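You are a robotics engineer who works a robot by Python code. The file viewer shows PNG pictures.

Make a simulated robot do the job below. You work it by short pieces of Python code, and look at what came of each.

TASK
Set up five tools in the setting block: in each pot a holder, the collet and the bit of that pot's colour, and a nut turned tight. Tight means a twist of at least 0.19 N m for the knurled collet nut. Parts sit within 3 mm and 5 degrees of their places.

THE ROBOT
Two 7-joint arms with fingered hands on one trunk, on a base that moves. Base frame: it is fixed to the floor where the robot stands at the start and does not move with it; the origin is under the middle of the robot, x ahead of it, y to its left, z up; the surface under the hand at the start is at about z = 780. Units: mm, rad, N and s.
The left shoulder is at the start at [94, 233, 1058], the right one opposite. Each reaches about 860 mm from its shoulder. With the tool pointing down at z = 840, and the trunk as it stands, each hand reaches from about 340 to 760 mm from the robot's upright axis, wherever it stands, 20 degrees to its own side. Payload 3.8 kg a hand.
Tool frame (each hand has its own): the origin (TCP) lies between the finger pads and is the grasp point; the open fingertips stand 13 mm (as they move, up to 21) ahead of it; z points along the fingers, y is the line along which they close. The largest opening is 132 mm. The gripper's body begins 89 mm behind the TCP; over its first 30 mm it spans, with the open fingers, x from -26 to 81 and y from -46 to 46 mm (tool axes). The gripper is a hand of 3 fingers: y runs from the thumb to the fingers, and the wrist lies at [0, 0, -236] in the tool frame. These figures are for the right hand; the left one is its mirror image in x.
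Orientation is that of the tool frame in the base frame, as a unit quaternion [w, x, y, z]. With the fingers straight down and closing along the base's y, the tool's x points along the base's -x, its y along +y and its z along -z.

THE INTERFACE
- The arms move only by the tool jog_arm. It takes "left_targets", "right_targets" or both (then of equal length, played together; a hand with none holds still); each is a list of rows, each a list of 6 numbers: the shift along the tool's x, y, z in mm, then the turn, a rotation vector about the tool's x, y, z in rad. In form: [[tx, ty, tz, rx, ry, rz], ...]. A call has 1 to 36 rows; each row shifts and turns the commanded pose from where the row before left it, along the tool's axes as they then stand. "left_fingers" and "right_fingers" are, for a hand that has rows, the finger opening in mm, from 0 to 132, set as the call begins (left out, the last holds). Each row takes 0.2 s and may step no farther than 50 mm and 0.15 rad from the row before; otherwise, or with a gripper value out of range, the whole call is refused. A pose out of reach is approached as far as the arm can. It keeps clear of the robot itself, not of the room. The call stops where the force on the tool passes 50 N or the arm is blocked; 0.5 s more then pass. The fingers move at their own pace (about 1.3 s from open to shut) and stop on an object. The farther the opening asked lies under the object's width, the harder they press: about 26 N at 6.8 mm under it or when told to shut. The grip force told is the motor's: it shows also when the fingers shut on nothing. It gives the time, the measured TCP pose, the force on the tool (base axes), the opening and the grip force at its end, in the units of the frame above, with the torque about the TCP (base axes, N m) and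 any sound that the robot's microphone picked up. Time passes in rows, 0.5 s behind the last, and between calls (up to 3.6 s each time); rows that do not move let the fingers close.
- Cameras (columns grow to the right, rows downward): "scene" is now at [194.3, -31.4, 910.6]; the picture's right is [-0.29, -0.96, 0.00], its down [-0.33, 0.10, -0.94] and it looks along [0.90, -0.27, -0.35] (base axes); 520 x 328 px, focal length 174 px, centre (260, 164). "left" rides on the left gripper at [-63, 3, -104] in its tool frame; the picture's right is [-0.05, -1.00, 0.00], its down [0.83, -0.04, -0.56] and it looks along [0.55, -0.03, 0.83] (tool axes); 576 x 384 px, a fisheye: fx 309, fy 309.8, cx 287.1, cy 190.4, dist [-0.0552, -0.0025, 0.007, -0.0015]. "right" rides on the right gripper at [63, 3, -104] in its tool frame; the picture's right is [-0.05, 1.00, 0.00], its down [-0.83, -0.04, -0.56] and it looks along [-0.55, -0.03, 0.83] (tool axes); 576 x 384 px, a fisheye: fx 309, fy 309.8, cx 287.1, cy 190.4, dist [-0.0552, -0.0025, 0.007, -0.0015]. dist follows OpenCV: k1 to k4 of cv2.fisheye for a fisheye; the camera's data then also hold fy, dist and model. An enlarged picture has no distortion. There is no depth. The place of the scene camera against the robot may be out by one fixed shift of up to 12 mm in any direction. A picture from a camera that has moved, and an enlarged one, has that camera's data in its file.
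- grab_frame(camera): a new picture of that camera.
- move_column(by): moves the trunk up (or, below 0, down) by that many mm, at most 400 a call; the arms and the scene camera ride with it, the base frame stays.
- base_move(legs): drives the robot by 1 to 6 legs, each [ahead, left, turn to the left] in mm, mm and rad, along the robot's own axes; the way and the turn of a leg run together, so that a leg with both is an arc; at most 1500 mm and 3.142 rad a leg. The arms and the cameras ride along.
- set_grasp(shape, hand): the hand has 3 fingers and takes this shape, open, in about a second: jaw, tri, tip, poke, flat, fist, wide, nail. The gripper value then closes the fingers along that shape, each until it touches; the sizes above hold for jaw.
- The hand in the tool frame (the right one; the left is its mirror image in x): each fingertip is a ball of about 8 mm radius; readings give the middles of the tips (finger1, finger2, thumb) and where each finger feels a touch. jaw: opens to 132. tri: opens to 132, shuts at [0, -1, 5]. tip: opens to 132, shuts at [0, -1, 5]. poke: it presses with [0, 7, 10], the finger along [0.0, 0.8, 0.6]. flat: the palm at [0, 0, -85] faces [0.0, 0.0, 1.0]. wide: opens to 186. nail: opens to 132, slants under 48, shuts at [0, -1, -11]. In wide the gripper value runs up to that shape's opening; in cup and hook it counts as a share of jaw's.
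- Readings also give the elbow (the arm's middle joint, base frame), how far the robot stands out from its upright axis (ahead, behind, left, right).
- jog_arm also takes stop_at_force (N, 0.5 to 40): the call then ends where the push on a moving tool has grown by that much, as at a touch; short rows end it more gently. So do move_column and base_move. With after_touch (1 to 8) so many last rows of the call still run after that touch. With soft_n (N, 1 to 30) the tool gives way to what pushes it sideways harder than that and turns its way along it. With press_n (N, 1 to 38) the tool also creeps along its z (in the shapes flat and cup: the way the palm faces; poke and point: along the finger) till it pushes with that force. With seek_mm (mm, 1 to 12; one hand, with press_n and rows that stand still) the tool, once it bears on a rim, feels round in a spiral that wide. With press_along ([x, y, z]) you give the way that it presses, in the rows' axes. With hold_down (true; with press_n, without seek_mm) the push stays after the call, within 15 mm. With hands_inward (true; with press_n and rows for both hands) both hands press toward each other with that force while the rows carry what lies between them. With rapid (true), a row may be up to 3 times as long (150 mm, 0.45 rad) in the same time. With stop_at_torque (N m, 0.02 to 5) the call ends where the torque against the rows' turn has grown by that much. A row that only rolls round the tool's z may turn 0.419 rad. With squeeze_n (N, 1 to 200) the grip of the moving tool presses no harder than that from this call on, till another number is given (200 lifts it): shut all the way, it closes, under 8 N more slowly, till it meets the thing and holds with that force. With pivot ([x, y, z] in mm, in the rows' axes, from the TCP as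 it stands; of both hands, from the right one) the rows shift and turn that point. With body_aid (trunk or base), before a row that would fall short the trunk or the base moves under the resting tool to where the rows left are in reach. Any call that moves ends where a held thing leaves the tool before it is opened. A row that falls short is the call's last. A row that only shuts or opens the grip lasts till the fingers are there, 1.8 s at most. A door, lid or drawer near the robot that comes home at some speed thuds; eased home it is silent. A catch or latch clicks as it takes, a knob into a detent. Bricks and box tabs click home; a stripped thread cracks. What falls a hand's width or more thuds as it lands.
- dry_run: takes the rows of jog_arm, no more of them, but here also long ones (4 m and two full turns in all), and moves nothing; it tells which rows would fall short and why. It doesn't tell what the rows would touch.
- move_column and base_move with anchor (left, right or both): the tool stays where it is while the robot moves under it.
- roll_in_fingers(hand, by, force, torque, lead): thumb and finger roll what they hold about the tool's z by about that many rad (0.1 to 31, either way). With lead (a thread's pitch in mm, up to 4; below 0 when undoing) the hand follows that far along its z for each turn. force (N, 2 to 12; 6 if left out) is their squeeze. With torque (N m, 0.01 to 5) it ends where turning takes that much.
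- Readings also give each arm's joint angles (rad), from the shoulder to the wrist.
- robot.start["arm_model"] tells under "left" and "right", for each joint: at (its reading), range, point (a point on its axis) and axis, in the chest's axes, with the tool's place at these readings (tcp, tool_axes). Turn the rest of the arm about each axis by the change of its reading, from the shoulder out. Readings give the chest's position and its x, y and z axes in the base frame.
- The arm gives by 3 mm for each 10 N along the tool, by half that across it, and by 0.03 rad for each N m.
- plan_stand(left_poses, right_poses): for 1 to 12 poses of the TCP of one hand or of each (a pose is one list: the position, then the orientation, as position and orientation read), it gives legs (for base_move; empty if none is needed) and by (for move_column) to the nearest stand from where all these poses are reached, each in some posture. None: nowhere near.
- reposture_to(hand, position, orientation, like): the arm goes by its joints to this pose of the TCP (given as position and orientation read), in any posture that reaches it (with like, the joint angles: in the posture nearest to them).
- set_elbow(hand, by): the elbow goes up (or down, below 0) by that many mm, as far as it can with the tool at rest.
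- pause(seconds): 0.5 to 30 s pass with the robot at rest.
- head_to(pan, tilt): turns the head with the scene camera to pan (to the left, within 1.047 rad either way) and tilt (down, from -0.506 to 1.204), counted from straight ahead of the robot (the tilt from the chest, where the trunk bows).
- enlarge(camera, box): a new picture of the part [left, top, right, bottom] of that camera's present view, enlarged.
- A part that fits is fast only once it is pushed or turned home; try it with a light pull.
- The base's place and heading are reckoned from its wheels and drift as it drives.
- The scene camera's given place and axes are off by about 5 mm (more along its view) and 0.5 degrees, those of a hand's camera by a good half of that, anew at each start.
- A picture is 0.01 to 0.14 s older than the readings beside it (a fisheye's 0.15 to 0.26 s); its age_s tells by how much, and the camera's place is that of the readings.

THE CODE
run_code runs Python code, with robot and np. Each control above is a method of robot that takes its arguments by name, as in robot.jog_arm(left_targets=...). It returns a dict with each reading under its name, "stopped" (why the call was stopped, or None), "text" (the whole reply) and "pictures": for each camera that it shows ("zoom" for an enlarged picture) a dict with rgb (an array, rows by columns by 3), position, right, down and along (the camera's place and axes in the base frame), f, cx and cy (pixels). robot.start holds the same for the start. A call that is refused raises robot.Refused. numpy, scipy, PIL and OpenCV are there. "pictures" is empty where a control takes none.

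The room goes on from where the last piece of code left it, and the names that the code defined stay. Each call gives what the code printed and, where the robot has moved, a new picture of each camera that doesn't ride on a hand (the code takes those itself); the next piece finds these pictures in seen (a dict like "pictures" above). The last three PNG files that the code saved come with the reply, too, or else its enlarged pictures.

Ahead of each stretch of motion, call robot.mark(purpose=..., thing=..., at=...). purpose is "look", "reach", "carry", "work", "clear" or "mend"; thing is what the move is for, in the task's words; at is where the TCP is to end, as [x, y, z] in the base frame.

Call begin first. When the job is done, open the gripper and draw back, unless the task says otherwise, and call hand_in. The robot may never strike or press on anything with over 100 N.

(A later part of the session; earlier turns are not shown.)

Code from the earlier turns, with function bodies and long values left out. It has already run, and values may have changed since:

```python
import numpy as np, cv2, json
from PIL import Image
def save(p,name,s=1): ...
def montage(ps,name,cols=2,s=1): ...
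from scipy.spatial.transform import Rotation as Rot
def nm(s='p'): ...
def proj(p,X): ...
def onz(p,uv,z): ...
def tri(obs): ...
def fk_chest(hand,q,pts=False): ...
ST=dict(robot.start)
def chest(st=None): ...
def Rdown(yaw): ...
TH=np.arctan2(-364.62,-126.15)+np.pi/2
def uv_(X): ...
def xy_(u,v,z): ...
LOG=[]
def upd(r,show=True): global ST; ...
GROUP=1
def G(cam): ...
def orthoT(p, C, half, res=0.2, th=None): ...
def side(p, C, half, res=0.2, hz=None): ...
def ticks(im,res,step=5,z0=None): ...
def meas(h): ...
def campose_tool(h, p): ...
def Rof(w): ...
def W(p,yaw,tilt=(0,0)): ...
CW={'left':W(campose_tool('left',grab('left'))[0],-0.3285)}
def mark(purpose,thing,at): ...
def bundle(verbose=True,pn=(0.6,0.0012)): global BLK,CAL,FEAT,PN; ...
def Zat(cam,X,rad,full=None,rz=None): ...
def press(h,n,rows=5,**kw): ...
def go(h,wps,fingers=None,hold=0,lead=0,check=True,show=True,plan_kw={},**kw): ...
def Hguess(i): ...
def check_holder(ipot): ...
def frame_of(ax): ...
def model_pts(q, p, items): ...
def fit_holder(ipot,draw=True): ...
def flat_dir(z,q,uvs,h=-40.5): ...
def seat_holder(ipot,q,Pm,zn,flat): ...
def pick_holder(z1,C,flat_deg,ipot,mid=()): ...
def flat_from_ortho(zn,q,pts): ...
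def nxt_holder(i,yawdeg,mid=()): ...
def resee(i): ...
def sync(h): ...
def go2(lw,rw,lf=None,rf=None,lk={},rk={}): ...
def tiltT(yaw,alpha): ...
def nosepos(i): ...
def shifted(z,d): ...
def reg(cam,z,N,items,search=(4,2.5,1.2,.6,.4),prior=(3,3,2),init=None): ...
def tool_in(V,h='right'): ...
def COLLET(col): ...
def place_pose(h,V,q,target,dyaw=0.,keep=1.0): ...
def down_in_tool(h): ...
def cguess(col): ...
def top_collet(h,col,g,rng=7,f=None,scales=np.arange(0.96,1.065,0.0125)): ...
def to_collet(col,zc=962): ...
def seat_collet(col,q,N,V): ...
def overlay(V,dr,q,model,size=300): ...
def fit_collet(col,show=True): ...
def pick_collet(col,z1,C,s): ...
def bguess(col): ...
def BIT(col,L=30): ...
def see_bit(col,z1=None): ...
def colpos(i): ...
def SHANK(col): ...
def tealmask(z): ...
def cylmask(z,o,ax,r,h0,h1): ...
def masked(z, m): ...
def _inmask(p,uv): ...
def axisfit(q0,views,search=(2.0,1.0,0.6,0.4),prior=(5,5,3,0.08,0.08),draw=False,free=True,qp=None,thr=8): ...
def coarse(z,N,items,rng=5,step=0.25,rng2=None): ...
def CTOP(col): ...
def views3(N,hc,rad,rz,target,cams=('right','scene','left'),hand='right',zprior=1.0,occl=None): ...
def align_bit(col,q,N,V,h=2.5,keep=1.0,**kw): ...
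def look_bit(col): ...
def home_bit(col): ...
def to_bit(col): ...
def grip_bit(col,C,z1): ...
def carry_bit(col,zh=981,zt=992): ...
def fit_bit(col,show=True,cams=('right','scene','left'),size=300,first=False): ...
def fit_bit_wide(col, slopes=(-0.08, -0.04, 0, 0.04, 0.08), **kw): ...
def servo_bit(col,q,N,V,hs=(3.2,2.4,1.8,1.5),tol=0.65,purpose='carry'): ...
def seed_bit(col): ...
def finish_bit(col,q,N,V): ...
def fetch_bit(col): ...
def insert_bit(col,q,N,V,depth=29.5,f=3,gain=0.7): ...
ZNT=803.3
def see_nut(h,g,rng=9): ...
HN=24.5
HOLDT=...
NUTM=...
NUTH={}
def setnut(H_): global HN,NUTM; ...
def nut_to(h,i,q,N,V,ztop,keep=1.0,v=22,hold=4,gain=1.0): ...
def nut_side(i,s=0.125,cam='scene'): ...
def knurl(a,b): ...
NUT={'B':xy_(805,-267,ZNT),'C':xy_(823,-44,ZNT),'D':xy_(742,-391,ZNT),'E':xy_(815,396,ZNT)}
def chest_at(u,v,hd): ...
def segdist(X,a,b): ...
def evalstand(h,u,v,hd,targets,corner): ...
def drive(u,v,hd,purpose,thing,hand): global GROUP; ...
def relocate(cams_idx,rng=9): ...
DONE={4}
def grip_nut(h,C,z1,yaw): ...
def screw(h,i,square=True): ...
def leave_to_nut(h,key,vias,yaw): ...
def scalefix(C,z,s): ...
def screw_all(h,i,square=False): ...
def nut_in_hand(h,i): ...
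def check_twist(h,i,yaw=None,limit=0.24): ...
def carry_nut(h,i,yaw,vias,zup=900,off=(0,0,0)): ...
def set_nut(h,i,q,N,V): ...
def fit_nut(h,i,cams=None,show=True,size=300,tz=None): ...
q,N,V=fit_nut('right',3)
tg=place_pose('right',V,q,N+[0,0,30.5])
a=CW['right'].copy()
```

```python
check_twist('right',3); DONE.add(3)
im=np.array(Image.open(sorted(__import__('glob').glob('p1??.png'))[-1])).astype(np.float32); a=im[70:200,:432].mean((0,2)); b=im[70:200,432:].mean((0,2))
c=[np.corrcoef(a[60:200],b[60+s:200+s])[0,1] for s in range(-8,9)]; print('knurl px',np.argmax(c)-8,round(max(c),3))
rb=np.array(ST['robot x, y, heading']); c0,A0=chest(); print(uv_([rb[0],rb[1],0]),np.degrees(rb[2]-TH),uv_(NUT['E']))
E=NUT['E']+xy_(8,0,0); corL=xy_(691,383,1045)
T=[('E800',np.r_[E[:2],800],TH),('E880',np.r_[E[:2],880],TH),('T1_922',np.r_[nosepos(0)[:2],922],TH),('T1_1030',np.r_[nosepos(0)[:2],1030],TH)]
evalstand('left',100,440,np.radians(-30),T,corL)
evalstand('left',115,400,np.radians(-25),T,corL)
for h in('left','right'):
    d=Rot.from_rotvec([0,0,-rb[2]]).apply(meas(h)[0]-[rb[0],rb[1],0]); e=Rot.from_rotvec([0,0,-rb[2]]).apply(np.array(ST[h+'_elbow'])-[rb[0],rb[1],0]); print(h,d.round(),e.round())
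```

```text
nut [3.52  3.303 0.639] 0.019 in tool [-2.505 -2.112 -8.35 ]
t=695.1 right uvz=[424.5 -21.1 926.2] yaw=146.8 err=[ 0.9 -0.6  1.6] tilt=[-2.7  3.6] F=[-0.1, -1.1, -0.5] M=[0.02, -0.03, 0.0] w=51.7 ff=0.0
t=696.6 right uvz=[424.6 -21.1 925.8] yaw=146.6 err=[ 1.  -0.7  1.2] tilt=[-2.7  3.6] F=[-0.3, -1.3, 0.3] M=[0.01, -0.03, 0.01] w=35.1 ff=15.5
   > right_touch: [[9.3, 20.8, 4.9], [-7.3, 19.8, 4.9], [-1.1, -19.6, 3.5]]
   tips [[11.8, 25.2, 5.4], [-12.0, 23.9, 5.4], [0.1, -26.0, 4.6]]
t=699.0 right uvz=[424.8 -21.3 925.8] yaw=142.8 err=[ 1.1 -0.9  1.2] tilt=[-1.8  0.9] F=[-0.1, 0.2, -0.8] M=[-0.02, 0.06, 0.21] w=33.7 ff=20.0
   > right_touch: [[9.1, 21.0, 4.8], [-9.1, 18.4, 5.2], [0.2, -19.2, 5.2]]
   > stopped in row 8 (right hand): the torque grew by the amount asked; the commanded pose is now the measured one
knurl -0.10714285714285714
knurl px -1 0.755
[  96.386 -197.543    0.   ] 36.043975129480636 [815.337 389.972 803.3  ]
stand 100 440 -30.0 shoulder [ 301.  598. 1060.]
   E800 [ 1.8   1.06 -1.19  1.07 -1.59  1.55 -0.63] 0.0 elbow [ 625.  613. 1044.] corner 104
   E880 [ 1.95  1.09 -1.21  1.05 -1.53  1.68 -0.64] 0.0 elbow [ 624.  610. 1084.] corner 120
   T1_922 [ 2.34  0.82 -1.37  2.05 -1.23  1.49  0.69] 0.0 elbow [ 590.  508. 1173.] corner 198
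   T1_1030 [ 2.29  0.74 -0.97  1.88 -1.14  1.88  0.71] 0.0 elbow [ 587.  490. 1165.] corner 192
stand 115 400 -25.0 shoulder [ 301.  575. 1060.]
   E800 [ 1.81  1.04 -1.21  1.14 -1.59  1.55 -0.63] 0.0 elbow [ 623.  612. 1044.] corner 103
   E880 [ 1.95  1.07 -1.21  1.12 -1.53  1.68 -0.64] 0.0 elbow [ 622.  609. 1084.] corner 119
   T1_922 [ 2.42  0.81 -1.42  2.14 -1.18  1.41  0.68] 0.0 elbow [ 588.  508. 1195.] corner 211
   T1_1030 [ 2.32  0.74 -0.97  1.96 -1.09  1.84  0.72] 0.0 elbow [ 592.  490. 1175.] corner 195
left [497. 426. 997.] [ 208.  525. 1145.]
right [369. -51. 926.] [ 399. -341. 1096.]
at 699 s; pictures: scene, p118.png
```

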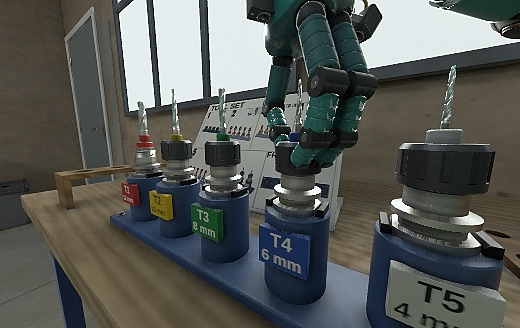

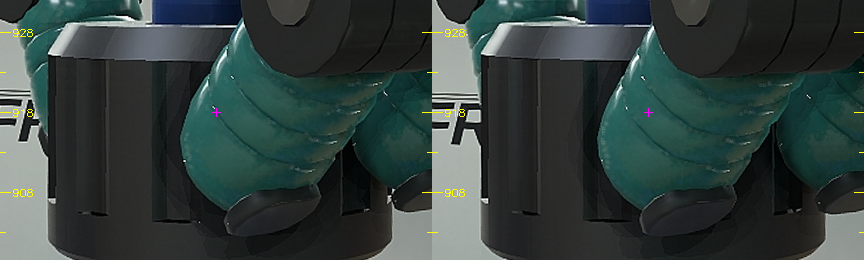

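```python
w=CW['right'].copy(); rb=np.array(ST['robot x, y, heading'])
pk=Rot.from_rotvec([0,0,rb[2]]).apply([300,-300,0])+[rb[0],rb[1],1045]; yk=TH+np.radians(120)
park=W(pk,yk,(Rdown(yk)[:,1]*-0.15)[:2]); print(uv_(pk),'tool z in tool-down axes',Rdown(yk).T@Rof(park)[:,2])
mark('clear','nut',park); r=upd(robot.jog_arm(right_targets=[[0.]*6],right_fingers=58.))
a=w.copy(); a[2]=1040; a[4:]=0
go('right',[a,park],plan_kw=dict(blend=30))
r=drive(110,405,np.radians(-27),'reach','nut','left')
r=upd(robot.pause(seconds=0.5))
montage([G('left'),G('right')],nm(),2)
```

```text
[ 515.478 -263.591 1045.   ] tool z in tool-down axes [-0.149 -0.     0.989]
t=702.8 right uvz=[ 514.6 -265.1 1047.1] yaw=119.8 err=[-1.4 -1.2  2.1] tilt=[146.   29.3] F=[0.3, -0.1, 0.3] M=[-0.01, 0.03, 0.0] w=58.0 ff=0.1
leg [ 64.27  630.945   0.   ] -1.1003249395548556 {'left': array([746., 559., 997.]), 'right': array([ 239.,    2., 1047.])}
None [109.849 425.397   0.   ] -26.523016098805265
t=708.8 left uvz=[736.8 582.1 995.9] yaw=51.2 err=[ 0.1 -0.  -2.3] tilt=[-174.6  191.2] F=[-0.2, 0.0, 0.2] M=[-0.03, -0.02, -0.02] w=59.3 ff=0.0
t=708.8 right uvz=[ 234.6   19.2 1046.8] yaw=57.1 err=[ 1.6 -1.5 -0.2] tilt=[  92.  -113.9] F=[-0.3, 0.4, -0.1] M=[-0.04, 0.0, 0.03] w=58.0 ff=0.0
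at 709 s; pictures: scene, p119.png
```

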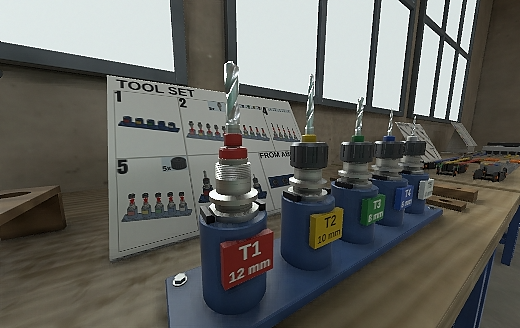

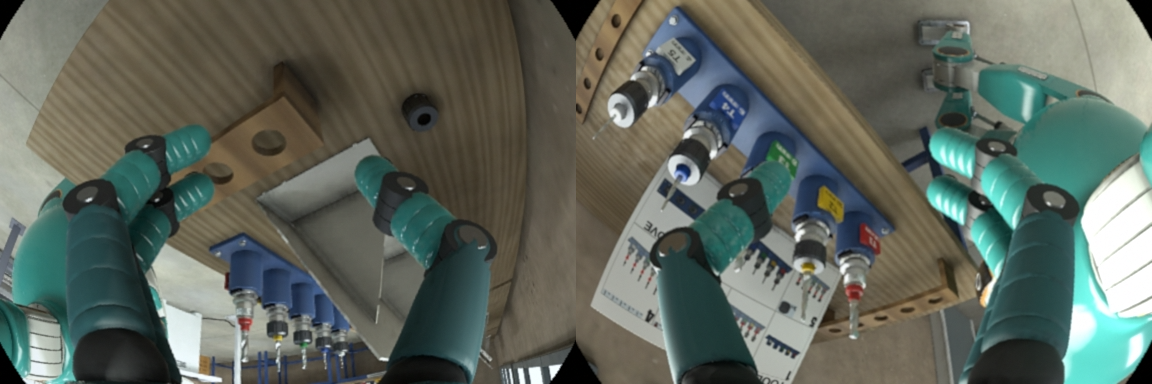

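```python
f=G('scene'); fr=G('right'); fl=G('left')
X,e=tri([(f,(232,152)),(fr,(853-576,292))]); print('red collet rough',uv_(X),e,uv_(nosepos(0)))
Eg=onz(fl,(423,117),ZNT); print('E',uv_(Eg))
B_=BLK[GROUP].copy(); B_[:2]+=(X-nosepos(0))[:2]; Bprev=BLK[GROUP].copy(); BLK[GROUP]=B_
Bold,Bnew=relocate([('scene',[0,1,2]),('right',[0,1]),('left',[0])],rng=8); BLK[GROUP]=Bnew
NUT['E'],zE=see_nut('left',Eg,rng=8)
print('board top-left',uv_(onz(f,(107,75),1045)),'base corner',uv_(onz(fl,(370,138),780)),'rack end',uv_(onz(fl,(284,97),854)),uv_(onz(fl,(322,140),854)))
```

```text
red collet rough [428.712 269.439 921.189] [0.6313592703547706, 0.6313592703548788] [423.702 260.622 912.   ]
E [814.518 399.035 803.3  ]
scene 0 [-0.8 -0.6 -0.4] 0.08; scene 1 [-1.1  1.1  0.1] 0.05; scene 2 [-1.4  1.4 -0.2] 0.07; right 0 [-2.2  1.7 -2.6] 0.13; right 1 [-2.6  0.2 -0.3] 0.07; left 0 [-2.6  0.5  2.2] 0.1; 
block shift [-0.839  0.632  0.   ] 0.00777178054236638 [-0.9  1.2 -0.1  0.4  0.3 -0. ]
nut [814.831 394.126 803.3  ] 1.003 0.999 0.04 0.04 in tool [  43.306 -168.316  221.271]
board top-left [ 707.503  391.234 1045.   ] base corner [739.962 386.925 780.   ] rack end [709.948 538.959 854.   ] [710.813 478.231 854.   ]
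at 709 s; pictures: p120.png
```

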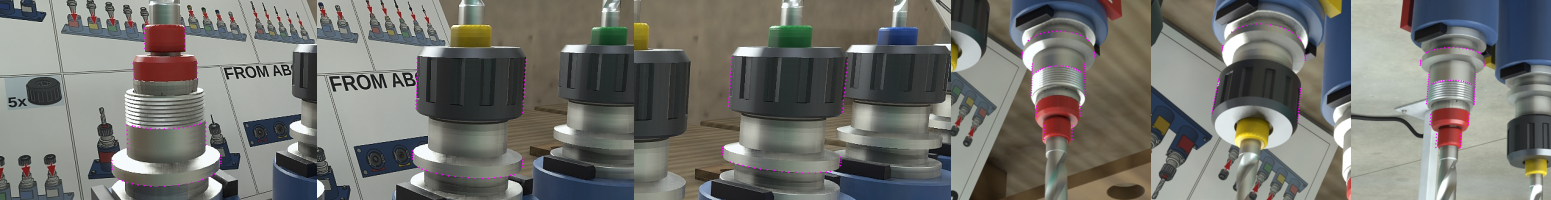

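```python
YL=TH-0.2
hov=W([*NUT['E'][:2],856],YL); via=W(xy_(808,500,905),YL+0.25)
mark('reach','nut',hov)
r=upd(robot.set_grasp(shape='tip',hand='left')); sync('left')
r=go('left',[via,hov],hold=4,fingers=60,plan_kw=dict(blend=60,v=34)); print(ST['left_joint angles'],uv_(ST['left_elbow']))
c_,A_=chest(); PP=fk_chest('left',ST['left_joint angles'],True)[2]; print('corner clearance',segdist(xy_(707,391,1045),c_+A_@PP[3],c_+A_@PP[5]))
C,z1=see_nut('left',NUT['E'],rng=9)
save(ticks(orthoT(z1,C,26,0.25),0.25),nm())
```

```text
t=713.6 left uvz=[814.5 392.3 855.3] yaw=-11.4 err=[-0.9 -1.6 -0.7] tilt=[-3.9  1.1] F=[-0.3, 0.7, -0.6] M=[0.0, 0.01, -0.02] w=59.9 ff=0.0
[1.976, 1.066, -1.356, 1.098, -1.456, 1.566, -0.833] [ 614.855  616.095 1088.7  ]
corner clearance 94.00771915362932
nut [811.954 399.111 803.3  ] 1.004 0.997 0.016 0.016 in tool [ 2.453  6.144 52.264]
at 714 s; pictures: scene, p121.png
```

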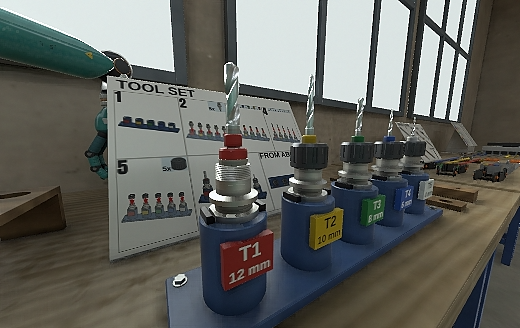

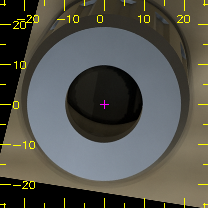

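```python
grip_nut('left',C,z1,YL)
q,N,V=carry_nut('left',0,YL,[(790,525,925,YL),(520,490,1030,YL)],zup=860)
```

```text
t=714.9 left uvz=[811.9 398.6 801.5] yaw=-11.4 err=[-1.7 -0.4  1.3] tilt=[0. 0.] F=[-0.6, 0.1, -0.1] M=[0.01, 0.0, -0.02] w=58.5 ff=0.0
t=716.4 left uvz=[812.  398.6 802. ] yaw=-11.4 err=[-1.6 -0.4  1.8] tilt=[-3.9  1.1] F=[-0.6, 0.2, 0.4] M=[0.02, -0.03, 0.02] w=37.4 ff=7.4
   > left_touch: [[-9.1, 20.1, 4.5], [6.8, 18.0, 5.4], [-2.1, -21.1, 3.5]]
   tips [[-11.6, 26.0, 4.8], [11.9, 23.0, 4.9], [0.1, -29.4, 3.8]]
t=721.4 left uvz=[ 426.6  267.9 1028. ] yaw=-11.4 err=[ 0.  -0.2  0.1] tilt=[3.  3.3] F=[0.2, -0.2, -1.0] M=[0.01, 0.02, 0.0] w=34.9 ff=15.1
   > left_touch: [[-9.4, 19.5, 5.3], [6.7, 16.4, 4.7], [-2.0, -21.9, 4.9]]
  reg left [-2.77 -1.18  0.17] 0.136;  reg scene [-0.06 -0.23 -0.01] 0.082;  reg right [-1.98 -1.42 -0.7 ] 0.079;
   scene says [ 0.249 -0.641 -0.766]
top-nose [  5.445  -1.973 120.674] bottom [ 4.838 -1.9   94.174] slope [ 0.023 -0.003] b [-0.04 -0.05  0.26  0.22  0.03  0.16  0.02 -0.05  0.05] e 0.037 in tool [-4.039  0.14  -4.511] [-0.019  0.001 -1.   ]
at 721 s; pictures: scene, p122.png
```

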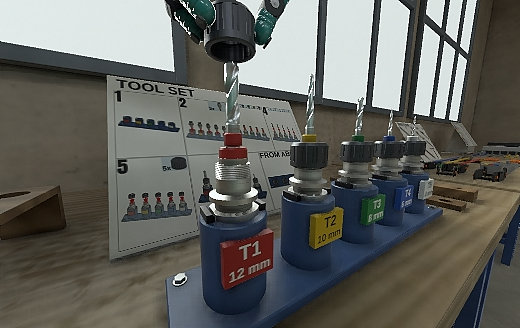

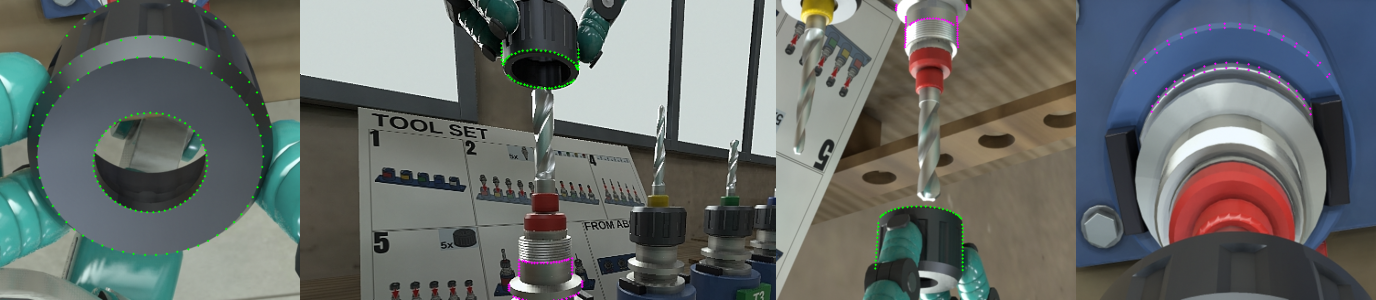

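```python
nut_to('left',0,q,N,V,37,v=20)
q,N,V=fit_nut('left',0)
```

```text
t=723.7 left uvz=[420.8 269.8 943.8] yaw=-11.4 err=[-0.4 -0.  -0.3] tilt=[ -8.1 -14.4] F=[-0.2, -0.2, -1.3] M=[0.03, 0.02, 0.02] w=34.9 ff=14.9
   > left_touch: [[-10.3, 19.7, 5.3], [7.4, 15.9, 5.3], [-1.1, -20.3, 3.9]]
  reg left [-2.13 -0.13 -0.05] 0.117;  reg scene [ 1.36 -0.92 -0.31] 0.091;  reg right [-1.78 -1.24 -0.3 ] 0.076;
   scene says [ 0.002 -0.109 -0.498]
top-nose [-0.148 -0.159 35.226] bottom [-0.128 -0.302  8.726] slope [-0.001  0.005] b [-0.01  0.03  0.32  0.13  0.14 -0.02  0.13  0.2 ] e 0.043 in tool [-3.927  0.131 -4.105] [-0.012  0.007 -1.   ]
at 724 s; pictures: scene, p123.png
```

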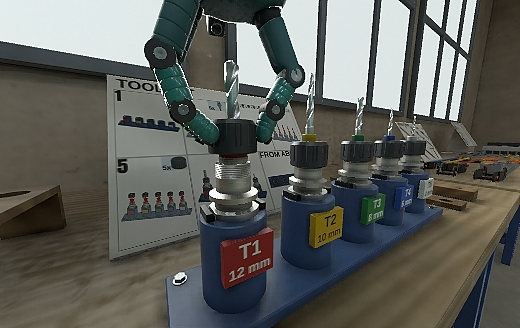

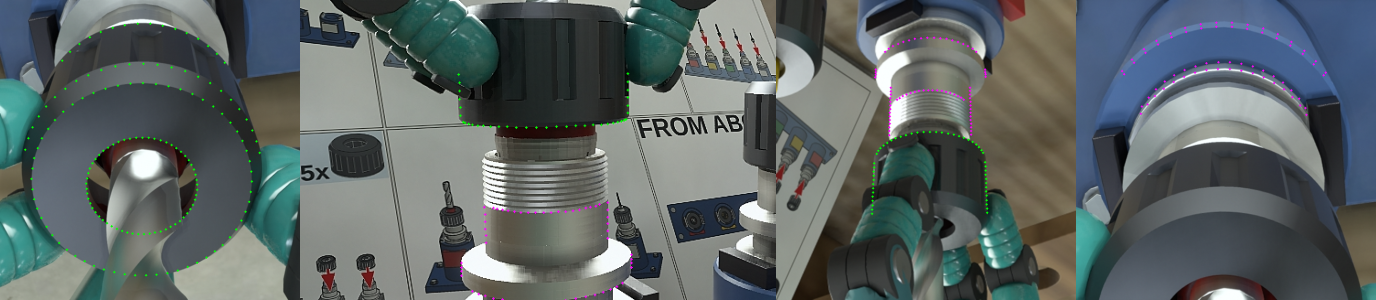

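```python
nut_to('left',0,q,N,V,HN+0.5,keep=0.0,v=5,hold=0,gain=0.75)
mark('work','nut',CW['left'][:3]-[0,0,5]); press('left',5,9,soft_n=1.5,press_along=down_in_tool('left'))
save(nut_side(0,0.16),nm())
```

```text
t=724.9 left uvz=[423.8 268.7 935.9] yaw=-11.4 err=[ 2.  -2.1 -0. ] tilt=[ -8.1 -14.4] F=[-0.8, 1.1, -2.1] M=[0.04, 0.03, 0.0] w=34.9 ff=15.0
   > left_touch: [[-10.2, 18.7, 5.1], [7.4, 15.2, 5.4], [-1.7, -21.2, 4.0]]
t=726.9 left uvz=[421.7 269.7 929.6] yaw=-11.4 err=[ 0.3 -0.5 -6.3] tilt=[ -8.1 -14.4] F=[0.5, 2.0, 4.1] M=[0.06, -0.05, -0.01] w=34.2 ff=14.9
   > left_touch: [[-10.1, 20.2, 5.1], [7.1, 16.8, 5.4], [-1.8, -19.2, 4.6]]
   mean [-0.65, 0.83, 1.68]
at 727 s; pictures: scene, p124.png
```

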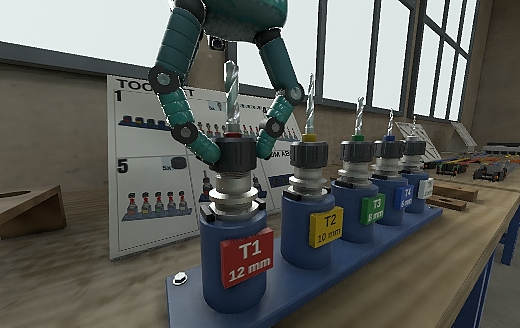

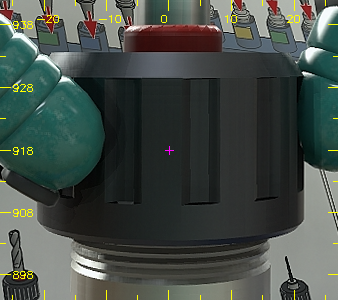

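```python
r=screw_all('left',0,square=True)
```

```text
t=729.5 left uvz=[426.3 266.5 928.9] yaw=-11.4 err=[ 0.8 -2.  -2.3] tilt=[ 1.8 -8.8] F=[1.2, -0.3, -0.3] M=[-0.01, -0.01, -0.01] w=50.5 ff=0.0
t=789.9 left uvz=[426.6 268.2 923.6] yaw=168.5 err=[ 1.6 -0.5 -7.6] tilt=[-3.1 11.2] F=[0.2, -0.5, -0.2] M=[0.0, -0.01, 0.0] w=46.4 ff=0.2
   > fingers rolled: 18.85
   > strokes: 7
t=812.0 left uvz=[427.1 269.  922.2] yaw=298.6 err=[ 0.6  0.5 -1.6] tilt=[5.2 6.1] F=[-0.7, -0.2, -0.2] M=[0.02, 0.02, 0.03] w=46.0 ff=0.1
   > fingers rolled: 0.559
   > strokes: 2
   > stopped: the twist at the wrist rose to the torque asked for
total 19.409000000000002 [1.965, 0.654, -0.918, 2.072, -1.407, 1.897, -0.311]
at 812 s; pictures: scene, p125.png
```

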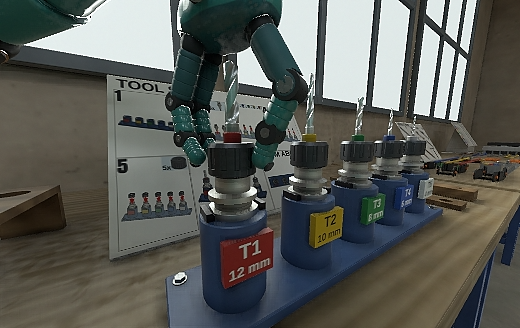

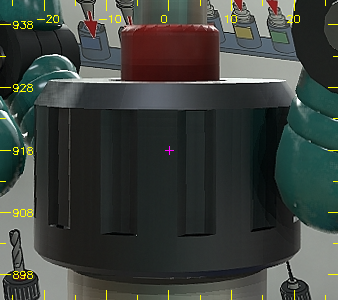

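```python
CW['left'][3]-=2*np.pi
check_twist('left',0); DONE.add(0)
im=np.array(Image.open(sorted(__import__('glob').glob('p1??.png'))[-1])).astype(np.float32); a=im[70:200,:432].mean((0,2)); b=im[70:200,432:].mean((0,2))
c=[np.corrcoef(a[110:290],b[110+s:290+s])[0,1] for s in range(-8,9)]; print('knurl px',np.argmax(c)-8,round(max(c),3))
```

```text
nut [-0.406  0.022  0.204] 0.034 in tool [ 0.88  -0.319 -6.122]
t=813.1 left uvz=[426.8 268.8 922. ] yaw=-61.4 err=[-0.1 -0.7 -1.1] tilt=[5.2 6.1] F=[-1.0, -0.2, 1.2] M=[0.01, 0.0, 0.05] w=34.7 ff=19.8
   > left_touch: [[-9.0, 17.7, 5.3], [7.6, 18.5, 5.0], [0.4, -20.7, 3.4]]
   tips [[-12.3, 23.8, 4.6], [11.9, 23.0, 4.9], [0.0, -26.7, 4.8]]
t=814.7 left uvz=[426.1 268.8 922.4] yaw=-62.9 err=[-0.7 -0.5 -0.7] tilt=[6.6 7.5] F=[-1.5, -1.3, 0.6] M=[0.0, -0.01, 0.21] w=34.8 ff=20.1
   > left_touch: [[-8.6, 18.5, 4.8], [7.1, 18.2, 5.6], [0.8, -21.0, 4.0]]
   > stopped in row 4 (left hand): the torque grew by the amount asked; the commanded pose is now the measured one
knurl -0.005952380952380952
knurl px 0 0.959
at 815 s; pictures: scene, p126.png
```

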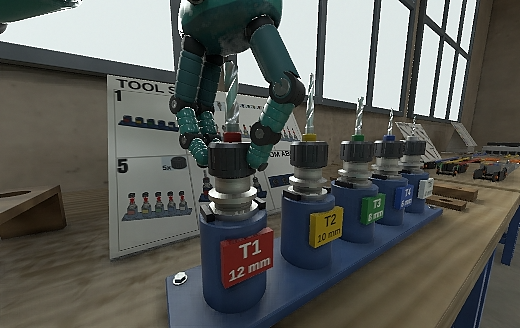

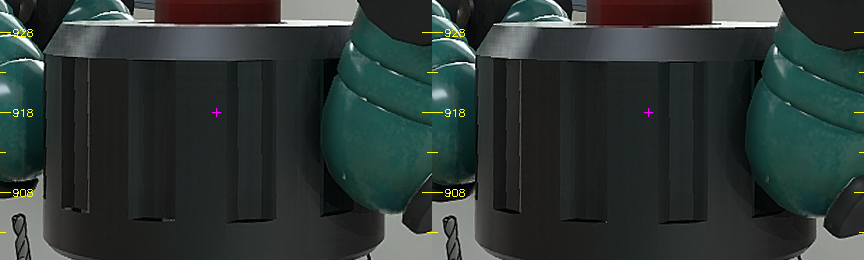

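```python
w=CW['left'].copy(); a=w.copy(); a[2]=1040; a[4:]=0; end=W(xy_(470,520,1050),w[3]+0.6)
mark('clear','nut',end); r=upd(robot.jog_arm(left_targets=[[0.]*6],left_fingers=60.))
go('left',[a,end],hold=3,plan_kw=dict(blend=30))
f=G('scene'); ims=[]
for i in range(5):
    Cc=nosepos(i)+[0,0,15]; z=Zat('scene',Cc,32,f,rz=80); ims.append(ticks(side(z,Cc,32,0.3,hz=80)[0],0.3,step=10,z0=Cc[2]))
save(np.hstack(ims),nm())
fr=G('right'); z=Zat('right',nosepos(2)+[0,0,0],150,fr,rz=80); save(np.hstack([cv2.resize(z['rgb'],(384,384)),fr['rgb']]),nm())
print(ST['left_grip_width'],ST['right_grip_width'],ST['left_contact_force'],ST['right_contact_force'])
print([l for x in LOG for l in x.get('text','').split('\n') if 'sound' in l.lower() or 'thud' in l or 'crack' in l or 'click' in l])
```

```text
t=818.8 left uvz=[ 470.8  519.6 1048.9] yaw=-29.2 err=[ 0.6 -0.6 -1.1] tilt=[ 6.5 -5.1] F=[-0.4, -0.5, -0.8] M=[-0.02, -0.05, 0.0] w=60.0 ff=0.0
60.0 58.0 [-0.4, -0.5, -0.8] [-0.1, 0.1, 0.3]
[]
at 819 s; pictures: scene, p127.png, p128.png
```

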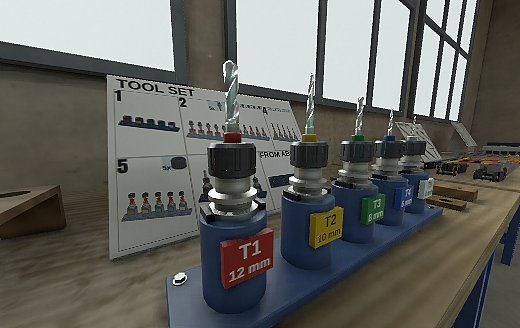

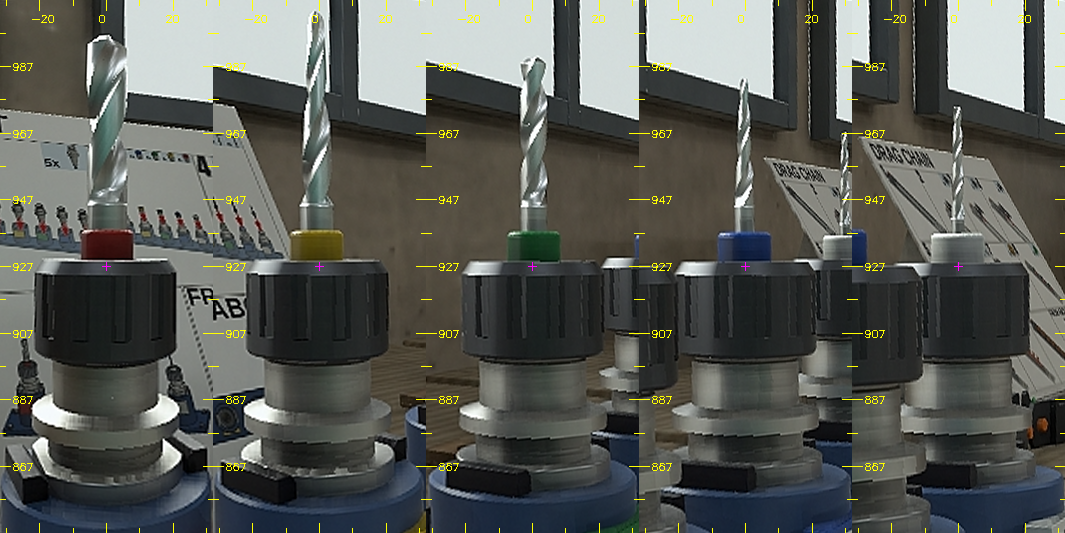

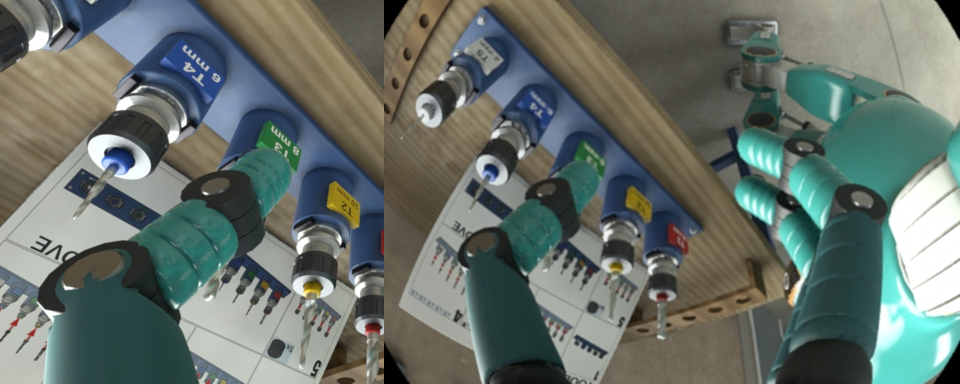

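Request:
hand_in()

```text
Handed in.
```

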